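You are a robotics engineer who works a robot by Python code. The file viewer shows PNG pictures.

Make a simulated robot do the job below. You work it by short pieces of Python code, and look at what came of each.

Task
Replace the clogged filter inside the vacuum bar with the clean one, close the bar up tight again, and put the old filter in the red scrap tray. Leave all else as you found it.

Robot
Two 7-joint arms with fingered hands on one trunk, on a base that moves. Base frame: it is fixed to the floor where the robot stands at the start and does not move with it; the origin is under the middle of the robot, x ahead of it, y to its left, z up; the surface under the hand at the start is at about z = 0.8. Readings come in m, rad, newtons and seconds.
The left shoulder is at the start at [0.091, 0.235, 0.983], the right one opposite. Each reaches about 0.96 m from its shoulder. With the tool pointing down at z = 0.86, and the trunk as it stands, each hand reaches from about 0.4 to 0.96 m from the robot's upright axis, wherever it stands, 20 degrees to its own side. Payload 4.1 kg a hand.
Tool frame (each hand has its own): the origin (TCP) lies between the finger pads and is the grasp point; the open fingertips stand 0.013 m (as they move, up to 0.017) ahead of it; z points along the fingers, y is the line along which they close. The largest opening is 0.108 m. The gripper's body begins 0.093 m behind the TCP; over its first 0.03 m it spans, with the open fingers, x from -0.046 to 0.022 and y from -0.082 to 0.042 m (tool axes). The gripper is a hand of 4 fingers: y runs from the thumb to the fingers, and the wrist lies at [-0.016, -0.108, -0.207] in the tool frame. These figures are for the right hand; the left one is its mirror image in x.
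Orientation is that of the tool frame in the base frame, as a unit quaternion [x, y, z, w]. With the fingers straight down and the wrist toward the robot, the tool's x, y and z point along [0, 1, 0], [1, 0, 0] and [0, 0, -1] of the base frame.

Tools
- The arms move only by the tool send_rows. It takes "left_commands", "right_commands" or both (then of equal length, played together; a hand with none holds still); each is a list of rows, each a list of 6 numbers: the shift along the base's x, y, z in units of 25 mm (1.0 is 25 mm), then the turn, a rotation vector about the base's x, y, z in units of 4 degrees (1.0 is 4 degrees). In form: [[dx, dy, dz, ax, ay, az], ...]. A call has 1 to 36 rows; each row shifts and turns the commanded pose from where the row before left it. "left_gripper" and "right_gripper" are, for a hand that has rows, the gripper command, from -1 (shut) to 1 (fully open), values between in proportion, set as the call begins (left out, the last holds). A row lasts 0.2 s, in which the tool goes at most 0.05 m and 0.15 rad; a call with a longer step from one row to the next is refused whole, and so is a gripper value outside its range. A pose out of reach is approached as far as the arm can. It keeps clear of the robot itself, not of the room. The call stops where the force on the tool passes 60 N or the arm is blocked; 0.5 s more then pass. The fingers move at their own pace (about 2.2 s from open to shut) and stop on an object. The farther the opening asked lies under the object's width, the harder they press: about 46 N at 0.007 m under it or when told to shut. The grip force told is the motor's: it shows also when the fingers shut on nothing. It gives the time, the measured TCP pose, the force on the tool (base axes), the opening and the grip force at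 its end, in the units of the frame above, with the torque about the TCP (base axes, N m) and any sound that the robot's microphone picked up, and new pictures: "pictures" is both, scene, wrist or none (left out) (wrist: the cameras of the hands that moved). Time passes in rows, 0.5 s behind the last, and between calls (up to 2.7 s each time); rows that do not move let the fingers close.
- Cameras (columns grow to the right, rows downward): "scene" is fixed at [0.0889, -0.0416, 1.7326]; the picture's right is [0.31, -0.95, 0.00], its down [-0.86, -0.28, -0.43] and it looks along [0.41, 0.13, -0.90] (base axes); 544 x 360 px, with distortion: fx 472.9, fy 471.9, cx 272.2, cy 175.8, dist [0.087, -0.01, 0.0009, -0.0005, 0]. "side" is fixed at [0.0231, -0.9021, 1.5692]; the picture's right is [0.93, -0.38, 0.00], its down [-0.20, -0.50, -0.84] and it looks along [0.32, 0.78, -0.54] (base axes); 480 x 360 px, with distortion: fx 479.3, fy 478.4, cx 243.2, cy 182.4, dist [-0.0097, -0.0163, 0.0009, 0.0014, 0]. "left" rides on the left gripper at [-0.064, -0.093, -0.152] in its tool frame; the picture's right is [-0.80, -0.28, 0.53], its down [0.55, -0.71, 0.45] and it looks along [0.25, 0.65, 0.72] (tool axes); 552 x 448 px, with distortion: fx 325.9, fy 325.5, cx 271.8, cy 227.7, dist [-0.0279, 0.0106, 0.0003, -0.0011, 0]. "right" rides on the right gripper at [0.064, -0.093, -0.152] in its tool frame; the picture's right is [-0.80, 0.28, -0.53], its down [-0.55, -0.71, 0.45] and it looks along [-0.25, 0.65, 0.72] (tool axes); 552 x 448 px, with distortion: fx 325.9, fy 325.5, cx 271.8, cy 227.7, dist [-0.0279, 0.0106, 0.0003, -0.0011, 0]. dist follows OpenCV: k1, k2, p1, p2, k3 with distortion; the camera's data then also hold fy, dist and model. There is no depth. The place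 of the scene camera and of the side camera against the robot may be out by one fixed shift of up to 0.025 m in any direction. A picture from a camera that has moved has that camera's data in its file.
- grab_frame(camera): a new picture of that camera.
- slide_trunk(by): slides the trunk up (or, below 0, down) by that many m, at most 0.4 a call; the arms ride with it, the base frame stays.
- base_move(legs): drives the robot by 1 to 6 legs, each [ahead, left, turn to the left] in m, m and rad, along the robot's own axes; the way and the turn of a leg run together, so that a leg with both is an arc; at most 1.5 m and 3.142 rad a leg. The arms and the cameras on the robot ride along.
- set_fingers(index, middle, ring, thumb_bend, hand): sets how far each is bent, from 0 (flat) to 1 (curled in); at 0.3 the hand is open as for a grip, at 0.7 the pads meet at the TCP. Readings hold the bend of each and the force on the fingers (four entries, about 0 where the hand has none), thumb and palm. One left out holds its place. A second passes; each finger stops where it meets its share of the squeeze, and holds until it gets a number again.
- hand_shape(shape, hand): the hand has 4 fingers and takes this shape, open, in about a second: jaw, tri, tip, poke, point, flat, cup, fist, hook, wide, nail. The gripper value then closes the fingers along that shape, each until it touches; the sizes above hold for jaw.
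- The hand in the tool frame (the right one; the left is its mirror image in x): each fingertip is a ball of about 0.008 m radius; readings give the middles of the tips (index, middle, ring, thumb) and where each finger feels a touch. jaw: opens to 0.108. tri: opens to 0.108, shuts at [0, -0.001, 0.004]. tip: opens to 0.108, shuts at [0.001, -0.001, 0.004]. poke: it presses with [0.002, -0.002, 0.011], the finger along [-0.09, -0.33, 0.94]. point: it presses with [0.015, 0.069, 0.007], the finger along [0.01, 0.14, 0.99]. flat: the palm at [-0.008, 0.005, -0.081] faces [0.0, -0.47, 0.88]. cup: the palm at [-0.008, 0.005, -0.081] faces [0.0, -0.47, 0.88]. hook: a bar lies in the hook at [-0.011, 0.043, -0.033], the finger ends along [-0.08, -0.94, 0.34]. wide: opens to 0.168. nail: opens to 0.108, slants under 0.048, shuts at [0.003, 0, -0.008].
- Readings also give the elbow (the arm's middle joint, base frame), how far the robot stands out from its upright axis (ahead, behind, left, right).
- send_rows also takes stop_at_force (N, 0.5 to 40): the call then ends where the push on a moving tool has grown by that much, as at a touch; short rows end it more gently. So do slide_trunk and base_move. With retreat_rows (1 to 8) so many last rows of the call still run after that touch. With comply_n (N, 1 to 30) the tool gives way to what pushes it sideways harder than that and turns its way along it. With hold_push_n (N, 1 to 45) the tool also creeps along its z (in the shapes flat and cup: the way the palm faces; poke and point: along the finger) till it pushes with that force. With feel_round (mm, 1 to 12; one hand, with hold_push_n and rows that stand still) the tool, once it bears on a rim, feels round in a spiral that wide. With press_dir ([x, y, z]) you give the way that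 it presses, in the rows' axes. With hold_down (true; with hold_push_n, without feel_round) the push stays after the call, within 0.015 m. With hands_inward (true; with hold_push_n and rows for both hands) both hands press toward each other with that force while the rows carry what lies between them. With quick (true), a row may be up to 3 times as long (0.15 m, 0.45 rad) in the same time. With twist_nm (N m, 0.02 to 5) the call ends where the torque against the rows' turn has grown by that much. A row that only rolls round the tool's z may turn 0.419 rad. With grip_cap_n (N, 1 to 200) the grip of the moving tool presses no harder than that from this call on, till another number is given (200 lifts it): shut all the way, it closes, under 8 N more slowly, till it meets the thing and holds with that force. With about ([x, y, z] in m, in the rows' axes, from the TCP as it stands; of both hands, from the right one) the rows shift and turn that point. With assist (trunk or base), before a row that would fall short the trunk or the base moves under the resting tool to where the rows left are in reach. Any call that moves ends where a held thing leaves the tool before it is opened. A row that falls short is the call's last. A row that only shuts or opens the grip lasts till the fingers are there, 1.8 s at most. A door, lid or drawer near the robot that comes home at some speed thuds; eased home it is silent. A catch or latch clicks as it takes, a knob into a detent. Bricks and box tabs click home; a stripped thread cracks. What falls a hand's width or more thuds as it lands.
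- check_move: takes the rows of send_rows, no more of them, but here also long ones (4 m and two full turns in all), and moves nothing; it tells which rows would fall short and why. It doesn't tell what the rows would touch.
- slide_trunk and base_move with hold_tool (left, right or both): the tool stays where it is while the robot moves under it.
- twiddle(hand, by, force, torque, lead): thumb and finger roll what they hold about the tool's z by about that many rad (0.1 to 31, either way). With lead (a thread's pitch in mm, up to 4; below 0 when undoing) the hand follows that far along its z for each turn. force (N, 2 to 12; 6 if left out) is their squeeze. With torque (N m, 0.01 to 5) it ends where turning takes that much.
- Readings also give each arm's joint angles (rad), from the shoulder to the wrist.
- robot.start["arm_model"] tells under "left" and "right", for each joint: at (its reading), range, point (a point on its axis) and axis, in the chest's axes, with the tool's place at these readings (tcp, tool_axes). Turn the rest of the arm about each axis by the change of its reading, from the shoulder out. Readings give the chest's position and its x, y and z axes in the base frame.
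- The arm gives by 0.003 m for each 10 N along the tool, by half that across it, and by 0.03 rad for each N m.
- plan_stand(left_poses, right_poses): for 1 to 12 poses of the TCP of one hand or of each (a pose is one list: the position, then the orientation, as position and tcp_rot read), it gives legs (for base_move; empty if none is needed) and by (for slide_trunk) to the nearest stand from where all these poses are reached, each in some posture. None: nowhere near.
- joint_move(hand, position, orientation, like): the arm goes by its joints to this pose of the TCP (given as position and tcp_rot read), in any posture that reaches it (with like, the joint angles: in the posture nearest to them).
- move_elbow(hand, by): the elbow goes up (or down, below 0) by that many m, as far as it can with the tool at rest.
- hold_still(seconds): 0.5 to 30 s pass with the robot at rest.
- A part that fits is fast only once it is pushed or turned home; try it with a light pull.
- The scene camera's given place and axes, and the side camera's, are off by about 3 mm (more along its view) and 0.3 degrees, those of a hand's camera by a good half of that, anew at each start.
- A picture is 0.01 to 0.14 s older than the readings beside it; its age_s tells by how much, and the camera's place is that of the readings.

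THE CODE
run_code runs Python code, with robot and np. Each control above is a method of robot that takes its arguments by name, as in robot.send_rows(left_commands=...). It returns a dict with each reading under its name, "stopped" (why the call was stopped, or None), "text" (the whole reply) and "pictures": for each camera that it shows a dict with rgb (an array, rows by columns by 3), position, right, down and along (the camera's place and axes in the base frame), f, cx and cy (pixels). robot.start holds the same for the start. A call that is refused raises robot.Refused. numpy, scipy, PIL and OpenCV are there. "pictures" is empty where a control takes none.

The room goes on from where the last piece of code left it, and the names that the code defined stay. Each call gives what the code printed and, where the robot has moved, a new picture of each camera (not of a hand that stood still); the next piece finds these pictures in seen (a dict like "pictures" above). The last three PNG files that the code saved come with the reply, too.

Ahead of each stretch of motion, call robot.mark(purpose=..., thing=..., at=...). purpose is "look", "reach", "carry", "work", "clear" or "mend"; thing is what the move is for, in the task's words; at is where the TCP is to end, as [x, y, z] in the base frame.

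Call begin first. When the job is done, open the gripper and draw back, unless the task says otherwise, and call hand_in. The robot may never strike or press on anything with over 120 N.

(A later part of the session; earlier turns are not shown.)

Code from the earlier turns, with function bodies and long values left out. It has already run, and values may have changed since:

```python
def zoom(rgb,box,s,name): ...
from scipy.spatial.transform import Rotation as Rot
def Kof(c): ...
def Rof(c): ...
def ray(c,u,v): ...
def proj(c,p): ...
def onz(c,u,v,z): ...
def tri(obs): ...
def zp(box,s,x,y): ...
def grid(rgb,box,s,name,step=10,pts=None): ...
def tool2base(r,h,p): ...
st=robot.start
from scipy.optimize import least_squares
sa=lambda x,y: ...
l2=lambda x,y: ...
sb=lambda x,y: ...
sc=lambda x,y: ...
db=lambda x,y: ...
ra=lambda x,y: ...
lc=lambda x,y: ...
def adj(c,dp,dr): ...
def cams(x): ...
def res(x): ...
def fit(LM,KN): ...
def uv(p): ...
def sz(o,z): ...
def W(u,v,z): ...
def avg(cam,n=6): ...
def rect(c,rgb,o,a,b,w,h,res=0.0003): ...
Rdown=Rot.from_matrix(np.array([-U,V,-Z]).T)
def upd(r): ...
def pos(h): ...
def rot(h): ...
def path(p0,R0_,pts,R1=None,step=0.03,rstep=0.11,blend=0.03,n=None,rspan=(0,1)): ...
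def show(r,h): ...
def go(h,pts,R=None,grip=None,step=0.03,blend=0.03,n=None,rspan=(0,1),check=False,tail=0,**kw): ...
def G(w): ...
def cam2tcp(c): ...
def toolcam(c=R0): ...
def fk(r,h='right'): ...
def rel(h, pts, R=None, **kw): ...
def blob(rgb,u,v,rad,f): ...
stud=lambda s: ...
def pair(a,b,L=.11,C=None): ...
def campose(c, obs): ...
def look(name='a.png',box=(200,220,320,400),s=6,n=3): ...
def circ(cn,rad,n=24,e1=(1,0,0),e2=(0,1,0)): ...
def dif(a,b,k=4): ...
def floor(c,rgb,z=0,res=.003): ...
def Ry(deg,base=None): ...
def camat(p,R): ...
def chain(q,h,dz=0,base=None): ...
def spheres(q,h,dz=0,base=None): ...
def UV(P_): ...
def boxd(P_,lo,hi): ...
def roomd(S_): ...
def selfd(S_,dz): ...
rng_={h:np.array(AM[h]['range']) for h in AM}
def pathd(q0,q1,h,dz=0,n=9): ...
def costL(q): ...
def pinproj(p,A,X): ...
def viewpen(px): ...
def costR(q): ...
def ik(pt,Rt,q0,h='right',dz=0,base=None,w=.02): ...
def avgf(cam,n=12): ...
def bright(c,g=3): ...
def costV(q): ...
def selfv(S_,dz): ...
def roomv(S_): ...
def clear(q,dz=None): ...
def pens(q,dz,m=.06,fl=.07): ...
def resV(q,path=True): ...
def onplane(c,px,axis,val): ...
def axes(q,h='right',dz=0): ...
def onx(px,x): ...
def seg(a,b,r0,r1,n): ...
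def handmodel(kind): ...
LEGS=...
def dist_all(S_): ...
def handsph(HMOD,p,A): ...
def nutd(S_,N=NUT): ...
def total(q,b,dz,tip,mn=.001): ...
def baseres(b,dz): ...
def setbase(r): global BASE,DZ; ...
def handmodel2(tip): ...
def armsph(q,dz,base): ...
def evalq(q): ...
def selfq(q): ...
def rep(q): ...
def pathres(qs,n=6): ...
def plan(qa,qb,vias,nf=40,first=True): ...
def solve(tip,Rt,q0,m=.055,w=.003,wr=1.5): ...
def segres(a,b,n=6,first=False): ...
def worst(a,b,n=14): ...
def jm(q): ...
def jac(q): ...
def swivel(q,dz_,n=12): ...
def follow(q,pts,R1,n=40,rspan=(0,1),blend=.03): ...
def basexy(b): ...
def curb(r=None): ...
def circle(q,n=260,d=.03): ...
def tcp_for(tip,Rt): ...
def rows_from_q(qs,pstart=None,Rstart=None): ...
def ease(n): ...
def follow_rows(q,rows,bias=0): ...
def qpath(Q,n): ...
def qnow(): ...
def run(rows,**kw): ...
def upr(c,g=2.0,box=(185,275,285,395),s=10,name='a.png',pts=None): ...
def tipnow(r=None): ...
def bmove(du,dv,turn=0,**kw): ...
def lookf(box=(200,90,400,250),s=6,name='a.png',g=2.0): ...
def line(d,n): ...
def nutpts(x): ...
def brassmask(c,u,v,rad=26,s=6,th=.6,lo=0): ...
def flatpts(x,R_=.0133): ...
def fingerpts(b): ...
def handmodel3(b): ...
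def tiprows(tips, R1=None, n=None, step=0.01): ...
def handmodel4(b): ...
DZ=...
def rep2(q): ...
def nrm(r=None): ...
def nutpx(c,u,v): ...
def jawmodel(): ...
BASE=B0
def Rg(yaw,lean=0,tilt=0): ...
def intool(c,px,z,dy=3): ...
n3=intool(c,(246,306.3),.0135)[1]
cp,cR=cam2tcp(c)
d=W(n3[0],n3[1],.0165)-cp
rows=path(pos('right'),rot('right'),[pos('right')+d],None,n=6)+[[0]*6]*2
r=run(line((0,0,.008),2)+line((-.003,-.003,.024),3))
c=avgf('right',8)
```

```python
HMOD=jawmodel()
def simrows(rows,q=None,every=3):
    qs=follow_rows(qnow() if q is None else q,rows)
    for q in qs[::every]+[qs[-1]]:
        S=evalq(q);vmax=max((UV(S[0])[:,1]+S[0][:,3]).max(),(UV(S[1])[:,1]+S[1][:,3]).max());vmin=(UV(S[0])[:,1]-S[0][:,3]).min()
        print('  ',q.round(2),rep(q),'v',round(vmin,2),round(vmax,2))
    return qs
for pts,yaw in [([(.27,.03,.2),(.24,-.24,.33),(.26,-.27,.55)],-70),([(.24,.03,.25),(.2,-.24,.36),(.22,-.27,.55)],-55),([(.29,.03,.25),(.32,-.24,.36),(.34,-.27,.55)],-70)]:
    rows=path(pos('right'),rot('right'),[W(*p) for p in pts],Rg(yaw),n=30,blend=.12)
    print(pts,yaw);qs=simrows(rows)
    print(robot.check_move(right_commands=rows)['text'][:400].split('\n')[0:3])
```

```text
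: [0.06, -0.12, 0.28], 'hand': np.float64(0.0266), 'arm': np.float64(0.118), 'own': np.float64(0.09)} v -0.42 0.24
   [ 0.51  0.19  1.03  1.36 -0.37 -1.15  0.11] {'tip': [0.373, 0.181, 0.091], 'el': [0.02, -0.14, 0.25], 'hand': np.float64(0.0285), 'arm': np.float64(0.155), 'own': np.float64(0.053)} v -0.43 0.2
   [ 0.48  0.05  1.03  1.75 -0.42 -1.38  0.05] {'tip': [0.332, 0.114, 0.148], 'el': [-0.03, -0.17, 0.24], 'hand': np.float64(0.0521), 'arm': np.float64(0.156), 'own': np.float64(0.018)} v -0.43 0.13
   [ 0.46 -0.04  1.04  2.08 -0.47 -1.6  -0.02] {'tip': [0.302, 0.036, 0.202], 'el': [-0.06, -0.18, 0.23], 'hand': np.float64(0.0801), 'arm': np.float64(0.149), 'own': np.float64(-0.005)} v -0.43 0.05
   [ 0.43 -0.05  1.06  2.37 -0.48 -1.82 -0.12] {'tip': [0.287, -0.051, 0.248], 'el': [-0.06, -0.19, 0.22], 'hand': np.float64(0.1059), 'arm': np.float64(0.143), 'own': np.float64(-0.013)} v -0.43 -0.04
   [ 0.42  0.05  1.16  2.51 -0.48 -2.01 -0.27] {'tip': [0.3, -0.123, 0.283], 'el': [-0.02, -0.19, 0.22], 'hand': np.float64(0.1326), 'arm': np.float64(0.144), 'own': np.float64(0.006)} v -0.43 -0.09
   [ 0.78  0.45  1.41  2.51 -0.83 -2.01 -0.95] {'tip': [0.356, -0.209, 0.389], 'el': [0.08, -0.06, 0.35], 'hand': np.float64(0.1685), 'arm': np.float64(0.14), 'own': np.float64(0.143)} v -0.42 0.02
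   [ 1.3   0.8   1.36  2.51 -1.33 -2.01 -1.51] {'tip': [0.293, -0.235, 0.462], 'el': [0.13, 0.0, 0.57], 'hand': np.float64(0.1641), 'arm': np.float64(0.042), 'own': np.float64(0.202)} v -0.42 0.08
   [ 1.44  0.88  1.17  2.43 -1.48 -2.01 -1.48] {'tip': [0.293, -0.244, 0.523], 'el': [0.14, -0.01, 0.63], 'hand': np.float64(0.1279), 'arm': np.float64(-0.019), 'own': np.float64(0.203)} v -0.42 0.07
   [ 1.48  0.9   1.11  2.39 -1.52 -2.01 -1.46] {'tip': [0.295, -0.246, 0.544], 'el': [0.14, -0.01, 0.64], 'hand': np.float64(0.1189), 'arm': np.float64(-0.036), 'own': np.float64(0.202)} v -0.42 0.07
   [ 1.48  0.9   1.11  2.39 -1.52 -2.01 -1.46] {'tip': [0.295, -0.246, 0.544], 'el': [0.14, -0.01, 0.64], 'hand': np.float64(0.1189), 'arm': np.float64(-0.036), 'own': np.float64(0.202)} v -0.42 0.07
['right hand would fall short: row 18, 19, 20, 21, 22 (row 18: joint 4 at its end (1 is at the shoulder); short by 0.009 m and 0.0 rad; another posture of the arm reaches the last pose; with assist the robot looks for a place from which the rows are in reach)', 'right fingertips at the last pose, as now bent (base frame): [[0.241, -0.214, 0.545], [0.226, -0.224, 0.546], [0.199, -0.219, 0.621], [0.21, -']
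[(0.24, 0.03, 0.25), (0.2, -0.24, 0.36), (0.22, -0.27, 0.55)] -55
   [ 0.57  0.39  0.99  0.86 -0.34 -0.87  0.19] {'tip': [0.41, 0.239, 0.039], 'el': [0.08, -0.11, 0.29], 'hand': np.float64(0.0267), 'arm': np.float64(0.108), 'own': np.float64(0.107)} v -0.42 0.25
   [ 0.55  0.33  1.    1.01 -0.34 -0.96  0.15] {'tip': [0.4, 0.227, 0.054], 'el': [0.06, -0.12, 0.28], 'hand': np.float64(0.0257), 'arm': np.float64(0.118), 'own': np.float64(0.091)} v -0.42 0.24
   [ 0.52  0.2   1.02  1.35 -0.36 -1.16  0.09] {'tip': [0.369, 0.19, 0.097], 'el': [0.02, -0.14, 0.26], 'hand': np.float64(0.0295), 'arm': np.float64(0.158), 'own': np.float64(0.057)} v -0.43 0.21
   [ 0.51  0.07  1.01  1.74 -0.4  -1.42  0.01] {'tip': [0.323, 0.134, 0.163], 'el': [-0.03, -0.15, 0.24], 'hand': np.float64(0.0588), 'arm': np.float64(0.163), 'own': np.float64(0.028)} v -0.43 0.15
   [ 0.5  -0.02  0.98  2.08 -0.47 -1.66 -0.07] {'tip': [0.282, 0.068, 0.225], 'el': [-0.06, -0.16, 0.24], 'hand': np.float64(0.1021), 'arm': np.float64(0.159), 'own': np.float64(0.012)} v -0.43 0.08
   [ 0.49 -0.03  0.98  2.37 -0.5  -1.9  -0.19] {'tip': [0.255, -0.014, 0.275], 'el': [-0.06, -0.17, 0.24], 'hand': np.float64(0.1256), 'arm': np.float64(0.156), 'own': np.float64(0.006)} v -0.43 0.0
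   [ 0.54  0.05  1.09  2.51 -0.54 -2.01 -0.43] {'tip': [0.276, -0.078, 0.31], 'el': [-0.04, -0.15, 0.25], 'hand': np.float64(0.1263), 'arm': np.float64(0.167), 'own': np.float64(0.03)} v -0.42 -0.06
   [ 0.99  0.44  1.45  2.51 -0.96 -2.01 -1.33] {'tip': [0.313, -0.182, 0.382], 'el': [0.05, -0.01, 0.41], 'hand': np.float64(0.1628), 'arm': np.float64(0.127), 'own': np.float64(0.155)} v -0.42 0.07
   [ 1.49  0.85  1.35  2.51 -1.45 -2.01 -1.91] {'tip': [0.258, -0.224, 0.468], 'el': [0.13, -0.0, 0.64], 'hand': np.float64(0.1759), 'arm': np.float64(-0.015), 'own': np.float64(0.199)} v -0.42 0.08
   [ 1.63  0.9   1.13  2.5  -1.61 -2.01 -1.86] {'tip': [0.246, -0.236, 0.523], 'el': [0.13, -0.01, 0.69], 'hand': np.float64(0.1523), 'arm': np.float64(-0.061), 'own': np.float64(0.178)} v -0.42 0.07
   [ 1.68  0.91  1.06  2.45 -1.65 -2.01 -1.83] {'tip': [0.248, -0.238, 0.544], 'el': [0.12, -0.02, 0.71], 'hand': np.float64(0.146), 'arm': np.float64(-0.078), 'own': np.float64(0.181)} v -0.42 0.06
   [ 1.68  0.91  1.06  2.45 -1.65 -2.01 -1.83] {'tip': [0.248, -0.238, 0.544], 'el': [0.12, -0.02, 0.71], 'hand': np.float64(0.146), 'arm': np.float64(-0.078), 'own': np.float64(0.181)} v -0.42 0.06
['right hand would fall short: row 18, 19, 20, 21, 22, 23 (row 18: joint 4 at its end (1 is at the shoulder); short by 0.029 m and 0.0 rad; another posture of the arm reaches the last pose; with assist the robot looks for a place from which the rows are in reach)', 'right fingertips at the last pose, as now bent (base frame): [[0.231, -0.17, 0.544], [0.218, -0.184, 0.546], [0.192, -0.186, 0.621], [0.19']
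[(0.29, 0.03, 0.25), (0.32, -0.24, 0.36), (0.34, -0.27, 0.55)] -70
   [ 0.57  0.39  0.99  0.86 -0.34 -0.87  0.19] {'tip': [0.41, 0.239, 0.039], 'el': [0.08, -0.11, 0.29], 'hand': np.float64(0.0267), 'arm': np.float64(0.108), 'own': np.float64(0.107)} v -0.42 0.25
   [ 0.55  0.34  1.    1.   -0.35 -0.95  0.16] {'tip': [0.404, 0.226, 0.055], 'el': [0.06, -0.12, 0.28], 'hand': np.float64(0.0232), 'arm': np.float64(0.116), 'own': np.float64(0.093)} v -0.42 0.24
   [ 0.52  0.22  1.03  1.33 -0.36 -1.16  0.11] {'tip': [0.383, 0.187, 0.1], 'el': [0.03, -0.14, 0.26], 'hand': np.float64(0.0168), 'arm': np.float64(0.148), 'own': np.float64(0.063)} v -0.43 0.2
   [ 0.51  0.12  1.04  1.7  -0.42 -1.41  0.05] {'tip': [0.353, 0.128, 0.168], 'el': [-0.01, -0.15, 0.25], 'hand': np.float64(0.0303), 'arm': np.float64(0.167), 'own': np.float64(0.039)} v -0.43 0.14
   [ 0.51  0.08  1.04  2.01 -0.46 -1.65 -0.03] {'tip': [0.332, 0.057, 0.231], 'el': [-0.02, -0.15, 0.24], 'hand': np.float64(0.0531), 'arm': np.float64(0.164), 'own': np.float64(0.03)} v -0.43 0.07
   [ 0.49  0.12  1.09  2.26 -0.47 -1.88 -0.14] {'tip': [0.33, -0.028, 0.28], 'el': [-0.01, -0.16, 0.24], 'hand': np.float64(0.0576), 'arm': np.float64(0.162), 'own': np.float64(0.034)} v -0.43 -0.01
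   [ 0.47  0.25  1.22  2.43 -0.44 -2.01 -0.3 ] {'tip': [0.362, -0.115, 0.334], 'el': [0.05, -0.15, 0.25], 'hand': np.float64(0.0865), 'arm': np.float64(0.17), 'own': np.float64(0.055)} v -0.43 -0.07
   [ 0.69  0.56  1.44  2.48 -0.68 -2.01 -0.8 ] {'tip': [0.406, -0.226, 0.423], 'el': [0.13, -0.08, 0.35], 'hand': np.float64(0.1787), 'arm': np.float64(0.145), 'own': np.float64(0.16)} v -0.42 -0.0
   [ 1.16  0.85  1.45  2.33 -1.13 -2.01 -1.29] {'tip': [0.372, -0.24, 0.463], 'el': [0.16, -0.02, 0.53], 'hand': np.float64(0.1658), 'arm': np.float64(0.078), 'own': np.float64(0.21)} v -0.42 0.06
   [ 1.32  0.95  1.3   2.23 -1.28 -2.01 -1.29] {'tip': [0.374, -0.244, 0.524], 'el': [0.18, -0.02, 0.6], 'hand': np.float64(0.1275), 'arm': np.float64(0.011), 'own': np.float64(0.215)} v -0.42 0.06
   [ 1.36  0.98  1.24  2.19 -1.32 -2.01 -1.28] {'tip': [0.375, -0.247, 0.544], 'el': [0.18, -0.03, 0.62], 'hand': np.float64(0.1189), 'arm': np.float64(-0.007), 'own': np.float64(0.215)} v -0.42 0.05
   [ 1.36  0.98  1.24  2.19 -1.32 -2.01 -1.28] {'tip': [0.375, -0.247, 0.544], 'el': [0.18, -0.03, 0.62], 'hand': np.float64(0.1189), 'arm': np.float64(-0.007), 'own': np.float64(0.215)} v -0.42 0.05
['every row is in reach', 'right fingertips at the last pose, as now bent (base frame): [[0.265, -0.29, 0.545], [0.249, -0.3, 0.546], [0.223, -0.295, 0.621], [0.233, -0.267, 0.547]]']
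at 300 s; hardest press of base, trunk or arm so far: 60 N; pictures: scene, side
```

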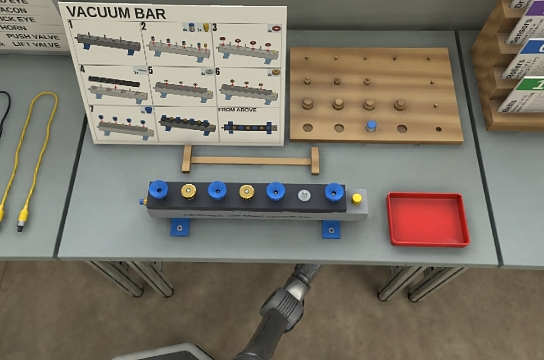

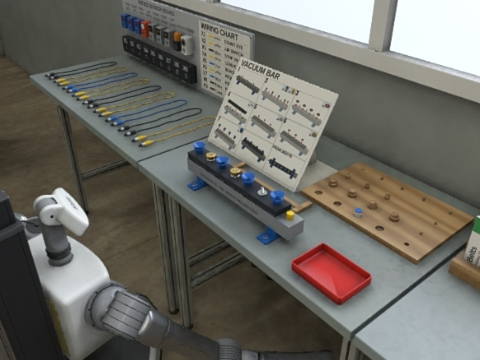

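```python
for pts,yaw,rs in [([(.28,.03,.2),(.3,-.24,.3),(.33,-.27,.5)],-10,(0,.5)),([(.28,.03,.2),(.3,-.24,.3),(.33,-.27,.5)],10,(0,.6)),([(.28,.03,.2),(.3,-.24,.3),(.33,-.27,.5)],-25,(0,.4))]:
    rows=path(pos('right'),rot('right'),[W(*p) for p in pts],Rg(yaw),n=30,blend=.12,rspan=rs)
    print(pts,yaw);qs=simrows(rows,every=4)
    print(robot.check_move(right_commands=rows)['text'][:300].split('\n')[0:1])
```

```text
[(0.28, 0.03, 0.2), (0.3, -0.24, 0.3), (0.33, -0.27, 0.5)] -10
   [ 0.57  0.39  0.99  0.86 -0.34 -0.87  0.19] {'tip': [0.41, 0.239, 0.039], 'el': [0.08, -0.11, 0.29], 'hand': np.float64(0.0267), 'arm': np.float64(0.108), 'own': np.float64(0.107)} v -0.42 0.25
   [ 0.52  0.31  1.    1.11 -0.27 -1.02  0.04] {'tip': [0.393, 0.216, 0.061], 'el': [0.06, -0.13, 0.27], 'hand': np.float64(0.023), 'arm': np.float64(0.118), 'own': np.float64(0.08)} v -0.43 0.23
   [ 0.42  0.17  1.    1.64 -0.1  -1.37 -0.22] {'tip': [0.342, 0.147, 0.125], 'el': [0.02, -0.17, 0.23], 'hand': np.float64(0.0423), 'arm': np.float64(0.142), 'own': np.float64(0.029)} v -0.43 0.16
   [ 0.31  0.13  1.04  2.08  0.1  -1.76 -0.42] {'tip': [0.298, 0.052, 0.194], 'el': [0.02, -0.22, 0.21], 'hand': np.float64(0.0762), 'arm': np.float64(0.134), 'own': np.float64(-0.002)} v -0.43 0.07
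   [ 0.16  0.2   1.2   2.37  0.45 -2.01 -0.48] {'tip': [0.302, -0.048, 0.257], 'el': [0.06, -0.27, 0.2], 'hand': np.float64(0.0741), 'arm': np.float64(0.125), 'own': np.float64(-0.017)} v -0.43 -0.03
   [-0.29  0.35  1.34  2.51  1.04 -2.01 -0.11] {'tip': [0.309, -0.163, 0.302], 'el': [0.15, -0.44, 0.23], 'hand': np.float64(0.1388), 'arm': np.float64(0.152), 'own': np.float64(0.021)} v -0.52 -0.15
   [-0.55  0.61  1.63  2.51  1.52 -2.01  0.16] {'tip': [0.321, -0.215, 0.414], 'el': [0.24, -0.52, 0.33], 'hand': np.float64(0.181), 'arm': np.float64(0.247), 'own': np.float64(0.111)} v -0.6 -0.2
   [-0.67  0.78  1.79  2.45  1.7  -2.01  0.26] {'tip': [0.327, -0.226, 0.486], 'el': [0.28, -0.53, 0.39], 'hand': np.float64(0.189), 'arm': np.float64(0.238), 'own': np.float64(0.167)} v -0.61 -0.21
   [-0.69  0.8   1.81  2.43  1.72 -2.01  0.27] {'tip': [0.329, -0.227, 0.495], 'el': [0.28, -0.53, 0.4], 'hand': np.float64(0.1901), 'arm': np.float64(0.238), 'own': np.float64(0.174)} v -0.61 -0.21
['every row is in reach']
[(0.28, 0.03, 0.2), (0.3, -0.24, 0.3), (0.33, -0.27, 0.5)] 10
   [ 0.57  0.39  0.99  0.86 -0.34 -0.87  0.19] {'tip': [0.41, 0.239, 0.039], 'el': [0.08, -0.11, 0.29], 'hand': np.float64(0.0267), 'arm': np.float64(0.108), 'own': np.float64(0.107)} v -0.42 0.25
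   [ 0.52  0.31  1.    1.12 -0.25 -1.02  0.02] {'tip': [0.392, 0.216, 0.061], 'el': [0.06, -0.13, 0.27], 'hand': np.float64(0.0226), 'arm': np.float64(0.117), 'own': np.float64(0.08)} v -0.43 0.23
   [ 0.4   0.19  1.    1.64 -0.04 -1.39 -0.29] {'tip': [0.339, 0.148, 0.125], 'el': [0.03, -0.18, 0.23], 'hand': np.float64(0.043), 'arm': np.float64(0.135), 'own': np.float64(0.029)} v -0.43 0.17
   [ 0.28  0.17  1.04  2.07  0.22 -1.81 -0.5 ] {'tip': [0.292, 0.052, 0.194], 'el': [0.04, -0.22, 0.21], 'hand': np.float64(0.0761), 'arm': np.float64(0.134), 'own': np.float64(0.0)} v -0.43 0.07
   [ 0.06  0.28  1.19  2.33  0.73 -2.01 -0.53] {'tip': [0.292, -0.044, 0.259], 'el': [0.1, -0.31, 0.21], 'hand': np.float64(0.084), 'arm': np.float64(0.129), 'own': np.float64(-0.004)} v -0.43 -0.03
   [-0.36  0.42  1.37  2.45  1.33 -2.01 -0.32] {'tip': [0.287, -0.169, 0.307], 'el': [0.17, -0.47, 0.25], 'hand': np.float64(0.1475), 'arm': np.float64(0.172), 'own': np.float64(0.043)} v -0.55 -0.15
   [-0.57  0.65  1.64  2.41  1.73 -2.01 -0.12] {'tip': [0.303, -0.218, 0.415], 'el': [0.25, -0.52, 0.34], 'hand': np.float64(0.1795), 'arm': np.float64(0.247), 'own': np.float64(0.122)} v -0.6 -0.19
   [-0.68  0.81  1.79  2.32  1.89 -2.01 -0.03] {'tip': [0.314, -0.229, 0.486], 'el': [0.29, -0.53, 0.4], 'hand': np.float64(0.1852), 'arm': np.float64(0.237), 'own': np.float64(0.175)} v -0.61 -0.2
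   [-0.69  0.83  1.81  2.31  1.91 -2.01 -0.02] {'tip': [0.315, -0.23, 0.495], 'el': [0.29, -0.53, 0.41], 'hand': np.float64(0.1861), 'arm': np.float64(0.237), 'own': np.float64(0.182)} v -0.61 -0.21
['every row is in reach']
[(0.28, 0.03, 0.2), (0.3, -0.24, 0.3), (0.33, -0.27, 0.5)] -25
   [ 0.57  0.39  0.99  0.86 -0.34 -0.87  0.19] {'tip': [0.41, 0.239, 0.039], 'el': [0.08, -0.11, 0.29], 'hand': np.float64(0.0267), 'arm': np.float64(0.108), 'own': np.float64(0.107)} v -0.42 0.25
   [ 0.53  0.3   1.01  1.11 -0.28 -1.01  0.06] {'tip': [0.394, 0.215, 0.061], 'el': [0.06, -0.13, 0.27], 'hand': np.float64(0.0234), 'arm': np.float64(0.12), 'own': np.float64(0.08)} v -0.42 0.23
   [ 0.43  0.16  1.01  1.63 -0.17 -1.35 -0.17] {'tip': [0.345, 0.146, 0.125], 'el': [0.01, -0.17, 0.24], 'hand': np.float64(0.0412), 'arm': np.float64(0.149), 'own': np.float64(0.029)} v -0.43 0.16
   [ 0.33  0.1   1.04  2.08 -0.01 -1.72 -0.35] {'tip': [0.303, 0.051, 0.194], 'el': [0.0, -0.21, 0.22], 'hand': np.float64(0.0731), 'arm': np.float64(0.135), 'own': np.float64(-0.003)} v -0.43 0.07
   [ 0.24  0.14  1.19  2.39  0.17 -2.01 -0.41] {'tip': [0.304, -0.059, 0.248], 'el': [0.03, -0.25, 0.21], 'hand': np.float64(0.0779), 'arm': np.float64(0.126), 'own': np.float64(-0.015)} v -0.43 -0.04
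   [-0.16  0.31  1.32  2.51  0.75 -2.01 -0.03] {'tip': [0.337, -0.149, 0.3], 'el': [0.13, -0.4, 0.22], 'hand': np.float64(0.1249), 'arm': np.float64(0.135), 'own': np.float64(0.005)} v -0.48 -0.13
   [-0.57  0.6   1.57  2.51  1.34 -2.01  0.37] {'tip': [0.351, -0.22, 0.406], 'el': [0.23, -0.52, 0.33], 'hand': np.float64(0.1805), 'arm': np.float64(0.245), 'own': np.float64(0.107)} v -0.6 -0.2
   [-0.7   0.78  1.75  2.51  1.56 -2.01  0.49] {'tip': [0.342, -0.227, 0.486], 'el': [0.28, -0.54, 0.4], 'hand': np.float64(0.1913), 'arm': np.float64(0.232), 'own': np.float64(0.168)} v -0.62 -0.21
   [-0.72  0.8   1.78  2.51  1.58 -2.01  0.5 ] {'tip': [0.34, -0.228, 0.495], 'el': [0.28, -0.54, 0.41], 'hand': np.float64(0.193), 'arm': np.float64(0.231), 'own': np.float64(0.175)} v -0.62 -0.21
['every row is in reach']
at 300 s; hardest press of base, trunk or arm so far: 60 N; pictures: scene, side
```

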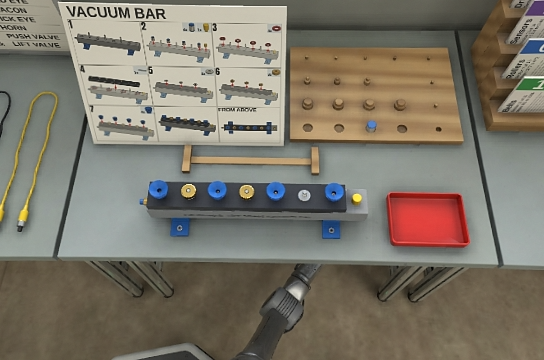

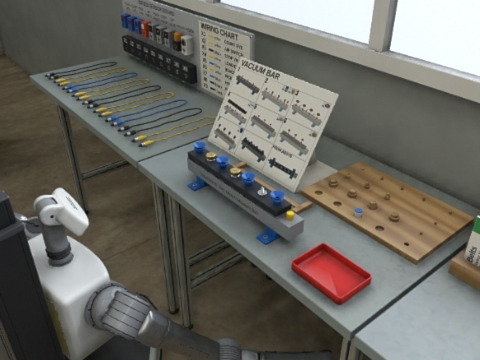

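```python
B0,DZ0=BASE,DZ
lim=rng_['right']
def ikm(pt,Rt,q0,w=.02):
    def f(q):
        Sa_,p,A=armsph(q,DZ,BASE)
        return np.r_[10*(p[7]-pt),3*(Rot.from_matrix(A)*Rt.inv()).as_rotvec(),3*np.maximum(0,.02-selfq(q)),3*np.maximum(0,.06-dist_all(Sa_)),w*(q-q0)]
    s=least_squares(f,np.clip(q0,lim[:,0]+.061,lim[:,1]-.061),bounds=(lim[:,0]+.06,lim[:,1]-.06),max_nfev=25);return s.x,np.linalg.norm(s.fun[:-7])
import time
t0=time.time()
for b,dz in [((-.005,-.4275,-.292),0),((-.005,-.4275,-.292),.2),((-.12,-.48,0),0),((-.12,-.48,0),.2),((-.2,-.48,0.1),.2)]:
    BASE=basexy(b);DZ=dz
    for u in(-.11,.11):
        q0,e=ikm(W(u,0,.905),Rg(20),np.array([-.3,.8,1.3,2.2,1.3,-1.6,.5]),w=.005)
        out=[]
        for sg in(-1,1):
            q=q0;y=20
            while abs(y-20)<170:
                q1,e1=ikm(W(u,0,.905),Rg(y+sg*15),q)
                if e1>.01: break
                q=q1;y+=sg*15
            out.append((y,q.round(1).tolist()))
        print(b,dz,u,round(e,3),q0.round(1),out)
BASE,DZ=B0,DZ0;print(time.time()-t0)
```

```text
(-0.005, -0.4275, -0.292) 0 -0.11 0.0 [ 1.8  0.3 -1.2  2.2  1.2 -1.6  1.7] [(-70, [2.3, 0.0, -1.3, 1.6, 2.0, -1.9, 2.9]), (200, [2.0, -0.0, -1.2, 1.2, 2.5, -1.9, -2.0])]
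(-0.005, -0.4275, -0.292) 0 0.11 0.168 [ 1.4  0.6 -0.8  2.5  1.2 -1.8  1.3] [(20, [1.4, 0.6, -0.8, 2.5, 1.2, -1.8, 1.3]), (20, [1.4, 0.6, -0.8, 2.5, 1.2, -1.8, 1.3])]
(-0.005, -0.4275, -0.292) 0.2 -0.11 0.0 [ 1.1  0.  -1.3  2.1  0.5 -1.8  1.4] [(-55, [1.7, -0.2, -1.5, 1.8, 1.4, -1.9, 2.9]), (200, [1.5, -0.2, -1.2, 1.3, 2.0, -1.9, -1.9])]
(-0.005, -0.4275, -0.292) 0.2 0.11 0.087 [ 0.8  0.5 -1.1  2.5  0.5 -1.7  1. ] [(20, [0.8, 0.5, -1.1, 2.5, 0.5, -1.7, 1.0]), (20, [0.8, 0.5, -1.1, 2.5, 0.5, -1.7, 1.0])]
(-0.12, -0.48, 0) 0 -0.11 0.031 [ 1.4  0.7 -0.8  2.5  1.2 -1.9  1.5] [(-85, [2.5, 0.4, -1.9, 1.9, 2.3, -1.5, 2.9]), (200, [1.8, 0.6, -1.2, 1.6, 2.5, -1.9, -1.8])]
(-0.12, -0.48, 0) 0 0.11 0.33 [ 0.9  1.2 -0.3  2.5  1.5 -1.7  0.9] [(20, [0.9, 1.2, -0.3, 2.5, 1.5, -1.7, 0.9]), (20, [0.9, 1.2, -0.3, 2.5, 1.5, -1.7, 0.9])]
(-0.12, -0.48, 0) 0.2 -0.11 0.0 [ 0.9  0.6 -1.1  2.4  0.5 -1.8  1.3] [(-40, [1.5, 0.5, -1.6, 2.3, 1.2, -1.9, 2.8]), (200, [1.3, 0.4, -1.1, 1.7, 2.0, -1.9, -1.8])]
(-0.12, -0.48, 0) 0.2 0.11 0.262 [ 0.3  0.4 -0.2  2.5  0.5 -1.9  0.3] [(20, [0.3, 0.4, -0.2, 2.5, 0.5, -1.9, 0.3]), (20, [0.3, 0.4, -0.2, 2.5, 0.5, -1.9, 0.3])]
(-0.2, -0.48, 0.1) 0.2 -0.11 0.427 [ 0.6  0.7 -0.8  2.5  0.5 -1.8  1. ] [(20, [0.6, 0.7, -0.8, 2.5, 0.5, -1.8, 1.0]), (20, [0.6, 0.7, -0.8, 2.5, 0.5, -1.8, 1.0])]
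(-0.2, -0.48, 0.1) 0.2 0.11 0.289 [ 0.1  0.5  0.3  2.5  0.7 -1.9  0.1] [(20, [0.1, 0.5, 0.3, 2.5, 0.7, -1.9, 0.1]), (20, [0.1, 0.5, 0.3, 2.5, 0.7, -1.9, 0.1])]
31.84599781036377
at 300 s; hardest press of base, trunk or arm so far: 60 N; pictures: none, as the robot has not moved
```

```python
def sweep(u,y0=-65,y1=65,q0=None):
    q,e=ikm(W(u,0,.905),Rg(0),np.array([.9,.5,-.9,2.2,.7,-1.7,1.5]) if q0 is None else q0,w=.005)
    res=[]
    for y in(y0,y1):
        qs=follow(q,[W(u,0,.905)+1e-6],Rg(y),n=8);p,A=chain(qs[-1],'right',DZ,BASE)
        err=np.linalg.norm(p[7]-W(u,0,.905))+.1*(Rot.from_matrix(A)*Rg(y).inv()).magnitude()
        mg=np.min([np.minimum(x-lim[:,0],lim[:,1]-x) for x in qs],0)
        res.append((round(err,3),int(mg.argmin())+1,round(mg.min(),2),round(min(selfq(x).min() for x in qs),2),qs[-1].round(1).tolist()))
    return round(e,3),q.round(1).tolist(),UV(chain(q,'right',DZ,BASE)[0])[3].round(2).tolist(),res
for b,dz in [((-.02,-.51,-.292),0),((-.02,-.51,-.292),.15),((-.10,-.51,-.35),0),((-.10,-.51,-.35),.15),((-.2,-.48,-.5),.1)]:
    BASE=basexy(b);DZ=dz;print(b,dz)
    for u in(-.11,.11):
        print('   ',u,sweep(u))
        print('   ',u,sweep(u,q0=np.array([-.6,.9,1.5,2.2,1.6,-1.7,.5])))
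BASE,DZ=B0,DZ0
```

```text
(-0.02, -0.51, -0.292) 0
    -0.11 (np.float64(0.0), [1.6, 0.1, -1.0, 1.9, 1.0, -1.9, 1.6], [0.23, -0.1, 0.99], [(np.float64(0.006), 6, np.float64(0.0), np.float64(0.07), [2.1, -0.0, -1.3, 1.5, 1.7, -2.0, 2.7]), (np.float64(0.0), 6, np.float64(0.06), np.float64(0.12), [1.5, 0.2, -0.9, 1.9, 1.3, -1.4, 0.5])])
    -0.11 (np.float64(0.0), [2.0, 0.3, -1.4, 2.0, 1.3, -1.5, 1.9], [0.25, -0.13, 1.14], [(np.float64(0.0), 6, np.float64(0.07), np.float64(0.07), [2.2, 0.0, -1.4, 1.5, 1.8, -1.9, 2.7]), (np.float64(0.0), 4, np.float64(0.52), np.float64(0.1), [1.8, 0.4, -1.2, 1.9, 1.5, -1.0, 0.5])])
    0.11 (np.float64(0.0), [1.4, 0.6, -0.9, 2.3, 1.1, -1.9, 1.5], [0.43, -0.16, 0.96], [(np.float64(0.004), 6, np.float64(0.0), np.float64(0.13), [1.9, 0.5, -1.3, 2.0, 1.6, -2.0, 2.7]), (np.float64(0.0), 6, np.float64(0.11), np.float64(0.17), [1.3, 0.7, -0.7, 2.1, 1.6, -1.5, 0.2])])
    0.11 (np.float64(0.001), [1.4, 0.6, -0.9, 2.3, 1.1, -1.9, 1.5], [0.44, -0.16, 0.97], [(np.float64(0.004), 6, np.float64(0.0), np.float64(0.13), [1.9, 0.5, -1.3, 2.0, 1.6, -2.0, 2.7]), (np.float64(0.0), 6, np.float64(0.15), np.float64(0.17), [1.3, 0.7, -0.7, 2.1, 1.6, -1.4, 0.2])])
(-0.02, -0.51, -0.292) 0.15
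    -0.11 (np.float64(0.0), [1.5, 0.1, -1.4, 1.9, 0.8, -1.7, 1.8], [0.25, -0.1, 1.09], [(np.float64(0.009), 6, np.float64(0.0), np.float64(0.09), [1.7, -0.1, -1.4, 1.5, 1.4, -2.0, 2.8]), (np.float64(0.0), 6, np.float64(0.31), np.float64(0.13), [1.5, 0.3, -1.4, 1.9, 1.2, -0.9, 0.6])])
    -0.11 (np.float64(0.001), [1.4, 0.1, -1.3, 1.9, 0.7, -1.8, 1.7], [0.24, -0.11, 1.06], [(np.float64(0.011), 6, np.float64(0.0), np.float64(0.09), [1.7, -0.1, -1.4, 1.5, 1.4, -2.0, 2.8]), (np.float64(0.0), 6, np.float64(0.23), np.float64(0.12), [1.5, 0.3, -1.3, 1.9, 1.1, -1.0, 0.6])])
    0.11 (np.float64(0.0), [1.1, 0.5, -1.1, 2.3, 0.6, -1.8, 1.4], [0.43, -0.19, 0.98], [(np.float64(0.009), 6, np.float64(0.0), np.float64(0.14), [1.6, 0.4, -1.4, 2.1, 1.3, -2.0, 2.8]), (np.float64(0.0), 6, np.float64(0.18), np.float64(0.15), [1.1, 0.7, -1.0, 2.1, 1.3, -1.2, 0.1])])
    0.11 (np.float64(0.0), [1.1, 0.5, -1.1, 2.3, 0.7, -1.8, 1.4], [0.44, -0.19, 0.99], [(np.float64(0.008), 6, np.float64(0.0), np.float64(0.14), [1.6, 0.4, -1.4, 2.1, 1.3, -2.0, 2.8]), (np.float64(0.0), 4, np.float64(0.21), np.float64(0.15), [1.2, 0.8, -1.0, 2.1, 1.3, -1.1, 0.1])])
(-0.1, -0.51, -0.35) 0
    -0.11 (np.float64(0.0), [1.5, 0.2, -1.0, 2.0, 1.0, -1.9, 1.6], [0.22, -0.12, 0.97], [(np.float64(0.005), 6, np.float64(0.0), np.float64(0.09), [2.0, 0.1, -1.3, 1.7, 1.7, -2.0, 2.7]), (np.float64(0.0), 6, np.float64(0.06), np.float64(0.13), [1.4, 0.3, -0.8, 1.9, 1.4, -1.4, 0.4])])
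    -0.11 (np.float64(0.001), [1.8, 0.4, -1.2, 2.1, 1.2, -1.6, 1.7], [0.25, -0.14, 1.1], [(np.float64(0.004), 6, np.float64(0.0), np.float64(0.09), [2.0, 0.1, -1.3, 1.7, 1.7, -2.0, 2.7]), (np.float64(0.0), 4, np.float64(0.42), np.float64(0.13), [1.7, 0.5, -1.1, 2.0, 1.6, -1.1, 0.4])])
    0.11 (np.float64(0.0), [1.3, 0.6, -0.7, 2.3, 1.0, -1.9, 1.2], [0.4, -0.21, 0.93], [(np.float64(0.006), 6, np.float64(0.0), np.float64(0.15), [1.8, 0.6, -1.3, 2.1, 1.5, -2.0, 2.5]), (np.float64(0.0), 6, np.float64(0.13), np.float64(0.17), [1.2, 0.7, -0.5, 2.0, 1.6, -1.6, 0.0])])
    0.11 (np.float64(0.001), [1.3, 0.6, -0.7, 2.3, 1.1, -1.9, 1.2], [0.4, -0.21, 0.93], [(np.float64(0.006), 6, np.float64(0.0), np.float64(0.15), [1.8, 0.6, -1.3, 2.1, 1.5, -2.0, 2.5]), (np.float64(0.0), 6, np.float64(0.14), np.float64(0.17), [1.2, 0.7, -0.6, 2.0, 1.6, -1.5, 0.0])])
(-0.1, -0.51, -0.35) 0.15
    -0.11 (np.float64(0.0), [1.3, 0.2, -1.3, 2.1, 0.7, -1.8, 1.6], [0.24, -0.14, 1.04], [(np.float64(0.009), 6, np.float64(0.0), np.float64(0.11), [1.7, 0.0, -1.4, 1.7, 1.4, -2.0, 2.8]), (np.float64(0.0), 6, np.float64(0.25), np.float64(0.13), [1.4, 0.4, -1.3, 2.0, 1.2, -1.0, 0.4])])
    -0.11 (np.float64(0.002), [1.2, 0.1, -1.2, 2.0, 0.6, -1.9, 1.5], [0.22, -0.15, 0.98], [(np.float64(0.011), 6, np.float64(0.0), np.float64(0.1), [1.7, 0.0, -1.4, 1.7, 1.4, -2.0, 2.8]), (np.float64(0.0), 6, np.float64(0.12), np.float64(0.11), [1.2, 0.3, -1.1, 2.0, 1.2, -1.2, 0.3])])
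    0.11 (np.float64(0.0), [1.0, 0.6, -1.0, 2.3, 0.7, -1.7, 1.2], [0.41, -0.25, 0.98], [(np.float64(0.018), 6, np.float64(0.0), np.float64(0.14), [1.5, 0.5, -1.4, 2.1, 1.2, -2.0, 2.6]), (np.float64(0.0), 4, np.float64(0.22), np.float64(0.16), [1.1, 0.8, -0.9, 2.1, 1.5, -1.2, -0.1])])
    0.11 (np.float64(0.001), [1.0, 0.7, -1.0, 2.3, 0.7, -1.7, 1.3], [0.42, -0.25, 1.0], [(np.float64(0.017), 6, np.float64(0.0), np.float64(0.15), [1.5, 0.5, -1.4, 2.1, 1.2, -2.0, 2.6]), (np.float64(0.0), 4, np.float64(0.22), np.float64(0.17), [1.1, 0.8, -1.0, 2.1, 1.5, -1.1, -0.1])])
(-0.2, -0.48, -0.5) 0.1
    -0.11 (np.float64(0.0), [1.3, 0.2, -1.1, 2.2, 0.7, -1.9, 1.4], [0.21, -0.18, 0.97], [(np.float64(0.005), 6, np.float64(0.0), np.float64(0.12), [1.8, 0.2, -1.3, 1.9, 1.4, -2.0, 2.7]), (np.float64(0.0), 6, np.float64(0.15), np.float64(0.13), [1.3, 0.4, -1.0, 2.1, 1.4, -1.3, 0.2])])
    -0.11 (np.float64(0.001), [1.4, 0.3, -1.2, 2.2, 0.8, -1.8, 1.5], [0.23, -0.17, 1.01], [(np.float64(0.005), 6, np.float64(0.0), np.float64(0.12), [1.8, 0.2, -1.3, 1.9, 1.4, -2.0, 2.7]), (np.float64(0.0), 6, np.float64(0.25), np.float64(0.14), [1.4, 0.5, -1.1, 2.1, 1.4, -1.2, 0.2])])
    0.11 (np.float64(0.0), [1.0, 0.7, -0.8, 2.3, 0.9, -1.6, 1.0], [0.36, -0.31, 0.96], [(np.float64(0.021), 6, np.float64(0.0), np.float64(0.16), [1.5, 0.6, -1.2, 2.2, 1.1, -2.0, 2.3]), (np.float64(0.0), 4, np.float64(0.24), np.float64(0.18), [1.1, 0.8, -0.7, 2.0, 1.7, -1.4, -0.3])])
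    0.11 (np.float64(0.001), [1.1, 0.8, -0.9, 2.3, 0.9, -1.6, 1.1], [0.37, -0.31, 0.99], [(np.float64(0.018), 6, np.float64(0.0), np.float64(0.17), [1.5, 0.6, -1.2, 2.2, 1.1, -2.0, 2.3]), (np.float64(0.0), 4, np.float64(0.24), np.float64(0.18), [1.2, 0.8, -0.8, 2.0, 1.7, -1.3, -0.3])])
at 300 s; hardest press of base, trunk or arm so far: 60 N; pictures: none, as the robot has not moved
```

```python
def fk(q):
    p,A=chain(q,'right',DZ,BASE);return p[7],Rot.from_matrix(A)
LEGS.append(([-.35,.15,.8],[.08,.3,1.04]))  # sheet
LEGS.append(([-.23,-.04,.8],[.23,.04,.88]))  # bar body
b=curb();STAND=np.array([-.09,-.52,-.35])
rows1=path(pos('right'),rot('right'),[W(.33,.12,.09),W(.24,-.02,.15)],Rg(-15),n=14,blend=.08)
qs=simrows(rows1,every=4);q=qs[-1]
print('base')
for s in np.linspace(0,1,7):
    BASE=basexy(b+(STAND-b)*s);print('  ',rep(q),round(dist_all(evalq(q)[1]).min(),3))
DZ=0
p_,R_=fk(q);print(uv(p_),np.degrees((R_*Rdown.inv()).as_rotvec()))
for yaw,pts in[(10,[(.52,-.27,.62),(.5,-.24,.95),(.35,-.02,.98),(.2,0,.98)]),(30,[(.52,-.27,.62),(.5,-.24,.95),(.35,-.02,.98),(.2,0,.98)])]:
    rows=path(p_,R_,[W(*x) for x in pts],Rg(yaw),n=36,blend=.1,rspan=(0,.6))
    print(yaw);simrows(rows,q,every=4)
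BASE,DZ=B0,DZ0
```

```text
[ 0.57  0.39  0.99  0.86 -0.34 -0.87  0.19] {'tip': [0.41, 0.239, 0.039], 'el': [0.08, -0.11, 0.29], 'hand': np.float64(0.0267), 'arm': np.float64(0.108), 'own': np.float64(0.107)} v -0.42 0.25
   [ 0.48  0.24  1.01  1.28 -0.21 -1.09 -0.05] {'tip': [0.373, 0.193, 0.065], 'el': [0.04, -0.15, 0.25], 'hand': np.float64(0.0344), 'arm': np.float64(0.132), 'own': np.float64(0.056)} v -0.43 0.21
   [ 0.33  0.08  0.99  1.76 -0.04 -1.39 -0.29] {'tip': [0.311, 0.114, 0.105], 'el': [-0.0, -0.21, 0.21], 'hand': np.float64(0.0716), 'arm': np.float64(0.135), 'own': np.float64(-0.005)} v -0.43 0.13
   [ 0.21 -0.02  0.99  2.12  0.11 -1.63 -0.45] {'tip': [0.252, 0.036, 0.139], 'el': [-0.03, -0.27, 0.2], 'hand': np.float64(0.1201), 'arm': np.float64(0.115), 'own': np.float64(-0.055)} v -0.43 0.05
   [ 0.19 -0.03  0.99  2.17  0.14 -1.67 -0.47] {'tip': [0.242, 0.023, 0.144], 'el': [-0.03, -0.28, 0.19], 'hand': np.float64(0.1285), 'arm': np.float64(0.113), 'own': np.float64(-0.064)} v -0.43 0.04
base
   {'tip': [0.242, 0.025, 0.144], 'el': [-0.03, -0.27, 0.19], 'hand': np.float64(0.1291), 'arm': np.float64(0.113), 'own': np.float64(-0.064)} 0.129
   {'tip': [0.311, -0.027, 0.144], 'el': [0.01, -0.3, 0.19], 'hand': np.float64(0.0621), 'arm': np.float64(0.113), 'own': np.float64(-0.064)} 0.062
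   {'tip': [0.376, -0.083, 0.144], 'el': [0.05, -0.33, 0.19], 'hand': np.float64(0.046), 'arm': np.float64(0.113), 'own': np.float64(-0.064)} 0.046
   {'tip': [0.436, -0.142, 0.144], 'el': [0.09, -0.36, 0.19], 'hand': np.float64(0.0916), 'arm': np.float64(0.113), 'own': np.float64(-0.064)} 0.092
   {'tip': [0.492, -0.204, 0.144], 'el': [0.13, -0.39, 0.19], 'hand': np.float64(0.1374), 'arm': np.float64(0.113), 'own': np.float64(-0.064)} 0.137
   {'tip': [0.543, -0.268, 0.144], 'el': [0.17, -0.42, 0.19], 'hand': np.float64(0.1374), 'arm': np.float64(0.113), 'own': np.float64(-0.064)} 0.137
   {'tip': [0.588, -0.334, 0.144], 'el': [0.2, -0.45, 0.19], 'hand': np.float64(0.1374), 'arm': np.float64(0.113), 'own': np.float64(-0.064)} 0.137
[ 0.5655 -0.3687  0.5469] [ -0.1055  -0.1179 -45.7905]
10
   [ 0.19 -0.03  0.99  2.17  0.14 -1.67 -0.47] {'tip': [0.588, -0.334, 0.543], 'el': [0.2, -0.45, 0.59], 'hand': np.float64(0.2573), 'arm': np.float64(0.253), 'own': np.float64(0.004)} v -0.6 -0.32
   [ 0.21 -0.03  0.94  2.2   0.13 -1.73 -0.47] {'tip': [0.576, -0.311, 0.559], 'el': [0.2, -0.44, 0.59], 'hand': np.float64(0.23), 'arm': np.float64(0.236), 'own': np.float64(0.003)} v -0.6 -0.29
   [ 0.31  0.01  0.82  2.27  0.12 -1.92 -0.47] {'tip': [0.543, -0.251, 0.617], 'el': [0.23, -0.41, 0.61], 'hand': np.float64(0.1526), 'arm': np.float64(0.192), 'own': np.float64(0.007)} v -0.6 -0.23
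   [ 0.42  0.29  0.7   2.38  0.44 -2.01 -0.24] {'tip': [0.552, -0.183, 0.785], 'el': [0.33, -0.4, 0.65], 'hand': np.float64(0.0635), 'arm': np.float64(0.199), 'own': np.float64(0.084)} v -0.59 -0.17
   [ 0.29  0.9   0.57  2.35  1.28 -2.01  0.29] {'tip': [0.5, -0.204, 0.854], 'el': [0.49, -0.53, 0.76], 'hand': np.float64(0.0898), 'arm': np.float64(0.286), 'own': np.float64(0.218)} v -0.61 -0.19
   [ 0.6   1.08  0.4   2.21  1.54 -1.99  0.33] {'tip': [0.456, -0.157, 0.945], 'el': [0.53, -0.47, 0.86], 'hand': np.float64(0.1159), 'arm': np.float64(0.277), 'own': np.float64(0.235)} v -0.59 -0.13
   [ 0.89  0.99  0.04  2.13  1.43 -1.93  0.44] {'tip': [0.387, -0.06, 0.965], 'el': [0.51, -0.38, 0.89], 'hand': np.float64(0.1284), 'arm': np.float64(0.197), 'own': np.float64(0.218)} v -0.59 -0.04
   [ 1.1   0.83 -0.23  2.07  1.28 -1.92  0.58] {'tip': [0.298, 0.017, 0.975], 'el': [0.47, -0.29, 0.91], 'hand': np.float64(0.11), 'arm': np.float64(0.122), 'own': np.float64(0.197)} v -0.58 0.04
   [ 1.2   0.7  -0.35  2.11  1.22 -1.95  0.76] {'tip': [0.213, 0.034, 0.976], 'el': [0.44, -0.25, 0.92], 'hand': np.float64(0.089), 'arm': np.float64(0.085), 'own': np.float64(0.182)} v -0.58 0.06
   [ 1.23  0.66 -0.4   2.12  1.19 -1.95  0.81] {'tip': [0.184, 0.038, 0.976], 'el': [0.42, -0.23, 0.93], 'hand': np.float64(0.089), 'arm': np.float64(0.075), 'own': np.float64(0.177)} v -0.58 0.06
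   [ 1.23  0.66 -0.4   2.12  1.19 -1.95  0.81] {'tip': [0.184, 0.038, 0.976], 'el': [0.42, -0.23, 0.93], 'hand': np.float64(0.089), 'arm': np.float64(0.075), 'own': np.float64(0.177)} v -0.58 0.06
30
   [ 0.19 -0.03  0.99  2.17  0.14 -1.67 -0.47] {'tip': [0.588, -0.334, 0.543], 'el': [0.2, -0.45, 0.59], 'hand': np.float64(0.2573), 'arm': np.float64(0.253), 'own': np.float64(0.004)} v -0.6 -0.32
   [ 0.21 -0.03  0.94  2.2   0.15 -1.73 -0.48] {'tip': [0.575, -0.311, 0.559], 'el': [0.21, -0.44, 0.59], 'hand': np.float64(0.2298), 'arm': np.float64(0.237), 'own': np.float64(0.004)} v -0.6 -0.29
   [ 0.3   0.03  0.83  2.26  0.2  -1.95 -0.51] {'tip': [0.54, -0.25, 0.617], 'el': [0.23, -0.41, 0.61], 'hand': np.float64(0.1523), 'arm': np.float64(0.198), 'own': np.float64(0.014)} v -0.6 -0.23
   [ 0.32  0.4   0.67  2.36  0.72 -2.01 -0.18] {'tip': [0.53, -0.185, 0.771], 'el': [0.36, -0.44, 0.65], 'hand': np.float64(0.0639), 'arm': np.float64(0.223), 'own': np.float64(0.109)} v -0.6 -0.17
   [ 0.3   0.91  0.61  2.27  1.44 -2.01  0.08] {'tip': [0.49, -0.208, 0.853], 'el': [0.49, -0.52, 0.77], 'hand': np.float64(0.0882), 'arm': np.float64(0.29), 'own': np.float64(0.219)} v -0.6 -0.18
   [ 0.63  1.07  0.41  2.09  1.72 -2.    0.05] {'tip': [0.444, -0.164, 0.945], 'el': [0.53, -0.46, 0.86], 'hand': np.float64(0.1142), 'arm': np.float64(0.271), 'own': np.float64(0.233)} v -0.59 -0.13
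   [ 0.9   0.97  0.09  2.02  1.6  -1.93  0.12] {'tip': [0.375, -0.068, 0.965], 'el': [0.51, -0.37, 0.89], 'hand': np.float64(0.1284), 'arm': np.float64(0.188), 'own': np.float64(0.216)} v -0.59 -0.03
   [ 1.09  0.81 -0.15  1.97  1.45 -1.89  0.25] {'tip': [0.286, 0.01, 0.975], 'el': [0.47, -0.29, 0.91], 'hand': np.float64(0.1035), 'arm': np.float64(0.117), 'own': np.float64(0.195)} v -0.58 0.05
   [ 1.18  0.69 -0.27  2.03  1.38 -1.87  0.42] {'tip': [0.201, 0.026, 0.976], 'el': [0.44, -0.25, 0.91], 'hand': np.float64(0.089), 'arm': np.float64(0.082), 'own': np.float64(0.181)} v -0.58 0.06
   [ 1.2   0.65 -0.31  2.05  1.35 -1.87  0.47] {'tip': [0.172, 0.03, 0.976], 'el': [0.42, -0.23, 0.92], 'hand': np.float64(0.089), 'arm': np.float64(0.072), 'own': np.float64(0.177)} v -0.58 0.07
   [ 1.2   0.65 -0.31  2.05  1.35 -1.87  0.47] {'tip': [0.172, 0.03, 0.976], 'el': [0.42, -0.23, 0.92], 'hand': np.float64(0.089), 'arm': np.float64(0.072), 'own': np.float64(0.177)} v -0.58 0.07
at 300 s; hardest press of base, trunk or arm so far: 60 N; pictures: none, as the robot has not moved
```

```python
rows1=path(pos('right'),rot('right'),[W(.33,.13,.12),W(.26,-.02,.24)],Rg(5),n=18,blend=.08)
qs=simrows(rows1,every=3)
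print(robot.check_move(right_commands=rows1)['text'][:300].split('\n')[0:1])
```

```text
[ 0.57  0.39  0.99  0.86 -0.34 -0.87  0.19] {'tip': [0.41, 0.239, 0.039], 'el': [0.08, -0.11, 0.29], 'hand': np.float64(0.0267), 'arm': np.float64(0.108), 'own': np.float64(0.107)} v -0.42 0.25
   [ 0.54  0.33  1.    1.05 -0.27 -0.98  0.05] {'tip': [0.396, 0.225, 0.055], 'el': [0.06, -0.12, 0.28], 'hand': np.float64(0.0245), 'arm': np.float64(0.114), 'own': np.float64(0.088)} v -0.42 0.24
   [ 0.45  0.24  0.99  1.42 -0.1  -1.23 -0.2 ] {'tip': [0.358, 0.186, 0.097], 'el': [0.04, -0.16, 0.25], 'hand': np.float64(0.0277), 'arm': np.float64(0.138), 'own': np.float64(0.051)} v -0.43 0.2
   [ 0.38  0.19  0.99  1.72  0.05 -1.48 -0.38] {'tip': [0.322, 0.14, 0.139], 'el': [0.03, -0.19, 0.23], 'hand': np.float64(0.0545), 'arm': np.float64(0.133), 'own': np.float64(0.026)} v -0.43 0.16
   [ 0.31  0.19  1.    1.96  0.21 -1.73 -0.51] {'tip': [0.29, 0.09, 0.181], 'el': [0.04, -0.21, 0.22], 'hand': np.float64(0.0817), 'arm': np.float64(0.139), 'own': np.float64(0.011)} v -0.43 0.11
   [ 0.27  0.2   1.04  2.15  0.37 -1.97 -0.59] {'tip': [0.26, 0.04, 0.22], 'el': [0.05, -0.23, 0.22], 'hand': np.float64(0.0967), 'arm': np.float64(0.136), 'own': np.float64(0.005)} v -0.43 0.06
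   [ 0.23  0.23  1.03  2.22  0.48 -2.01 -0.57] {'tip': [0.253, 0.028, 0.239], 'el': [0.06, -0.24, 0.21], 'hand': np.float64(0.1041), 'arm': np.float64(0.134), 'own': np.float64(0.002)} v -0.43 0.05
   [ 0.23  0.23  1.03  2.22  0.48 -2.01 -0.57] {'tip': [0.253, 0.028, 0.239], 'el': [0.06, -0.24, 0.21], 'hand': np.float64(0.1041), 'arm': np.float64(0.134), 'own': np.float64(0.002)} v -0.43 0.05
['every row is in reach']
at 300 s; hardest press of base, trunk or arm so far: 60 N; pictures: scene, side
```

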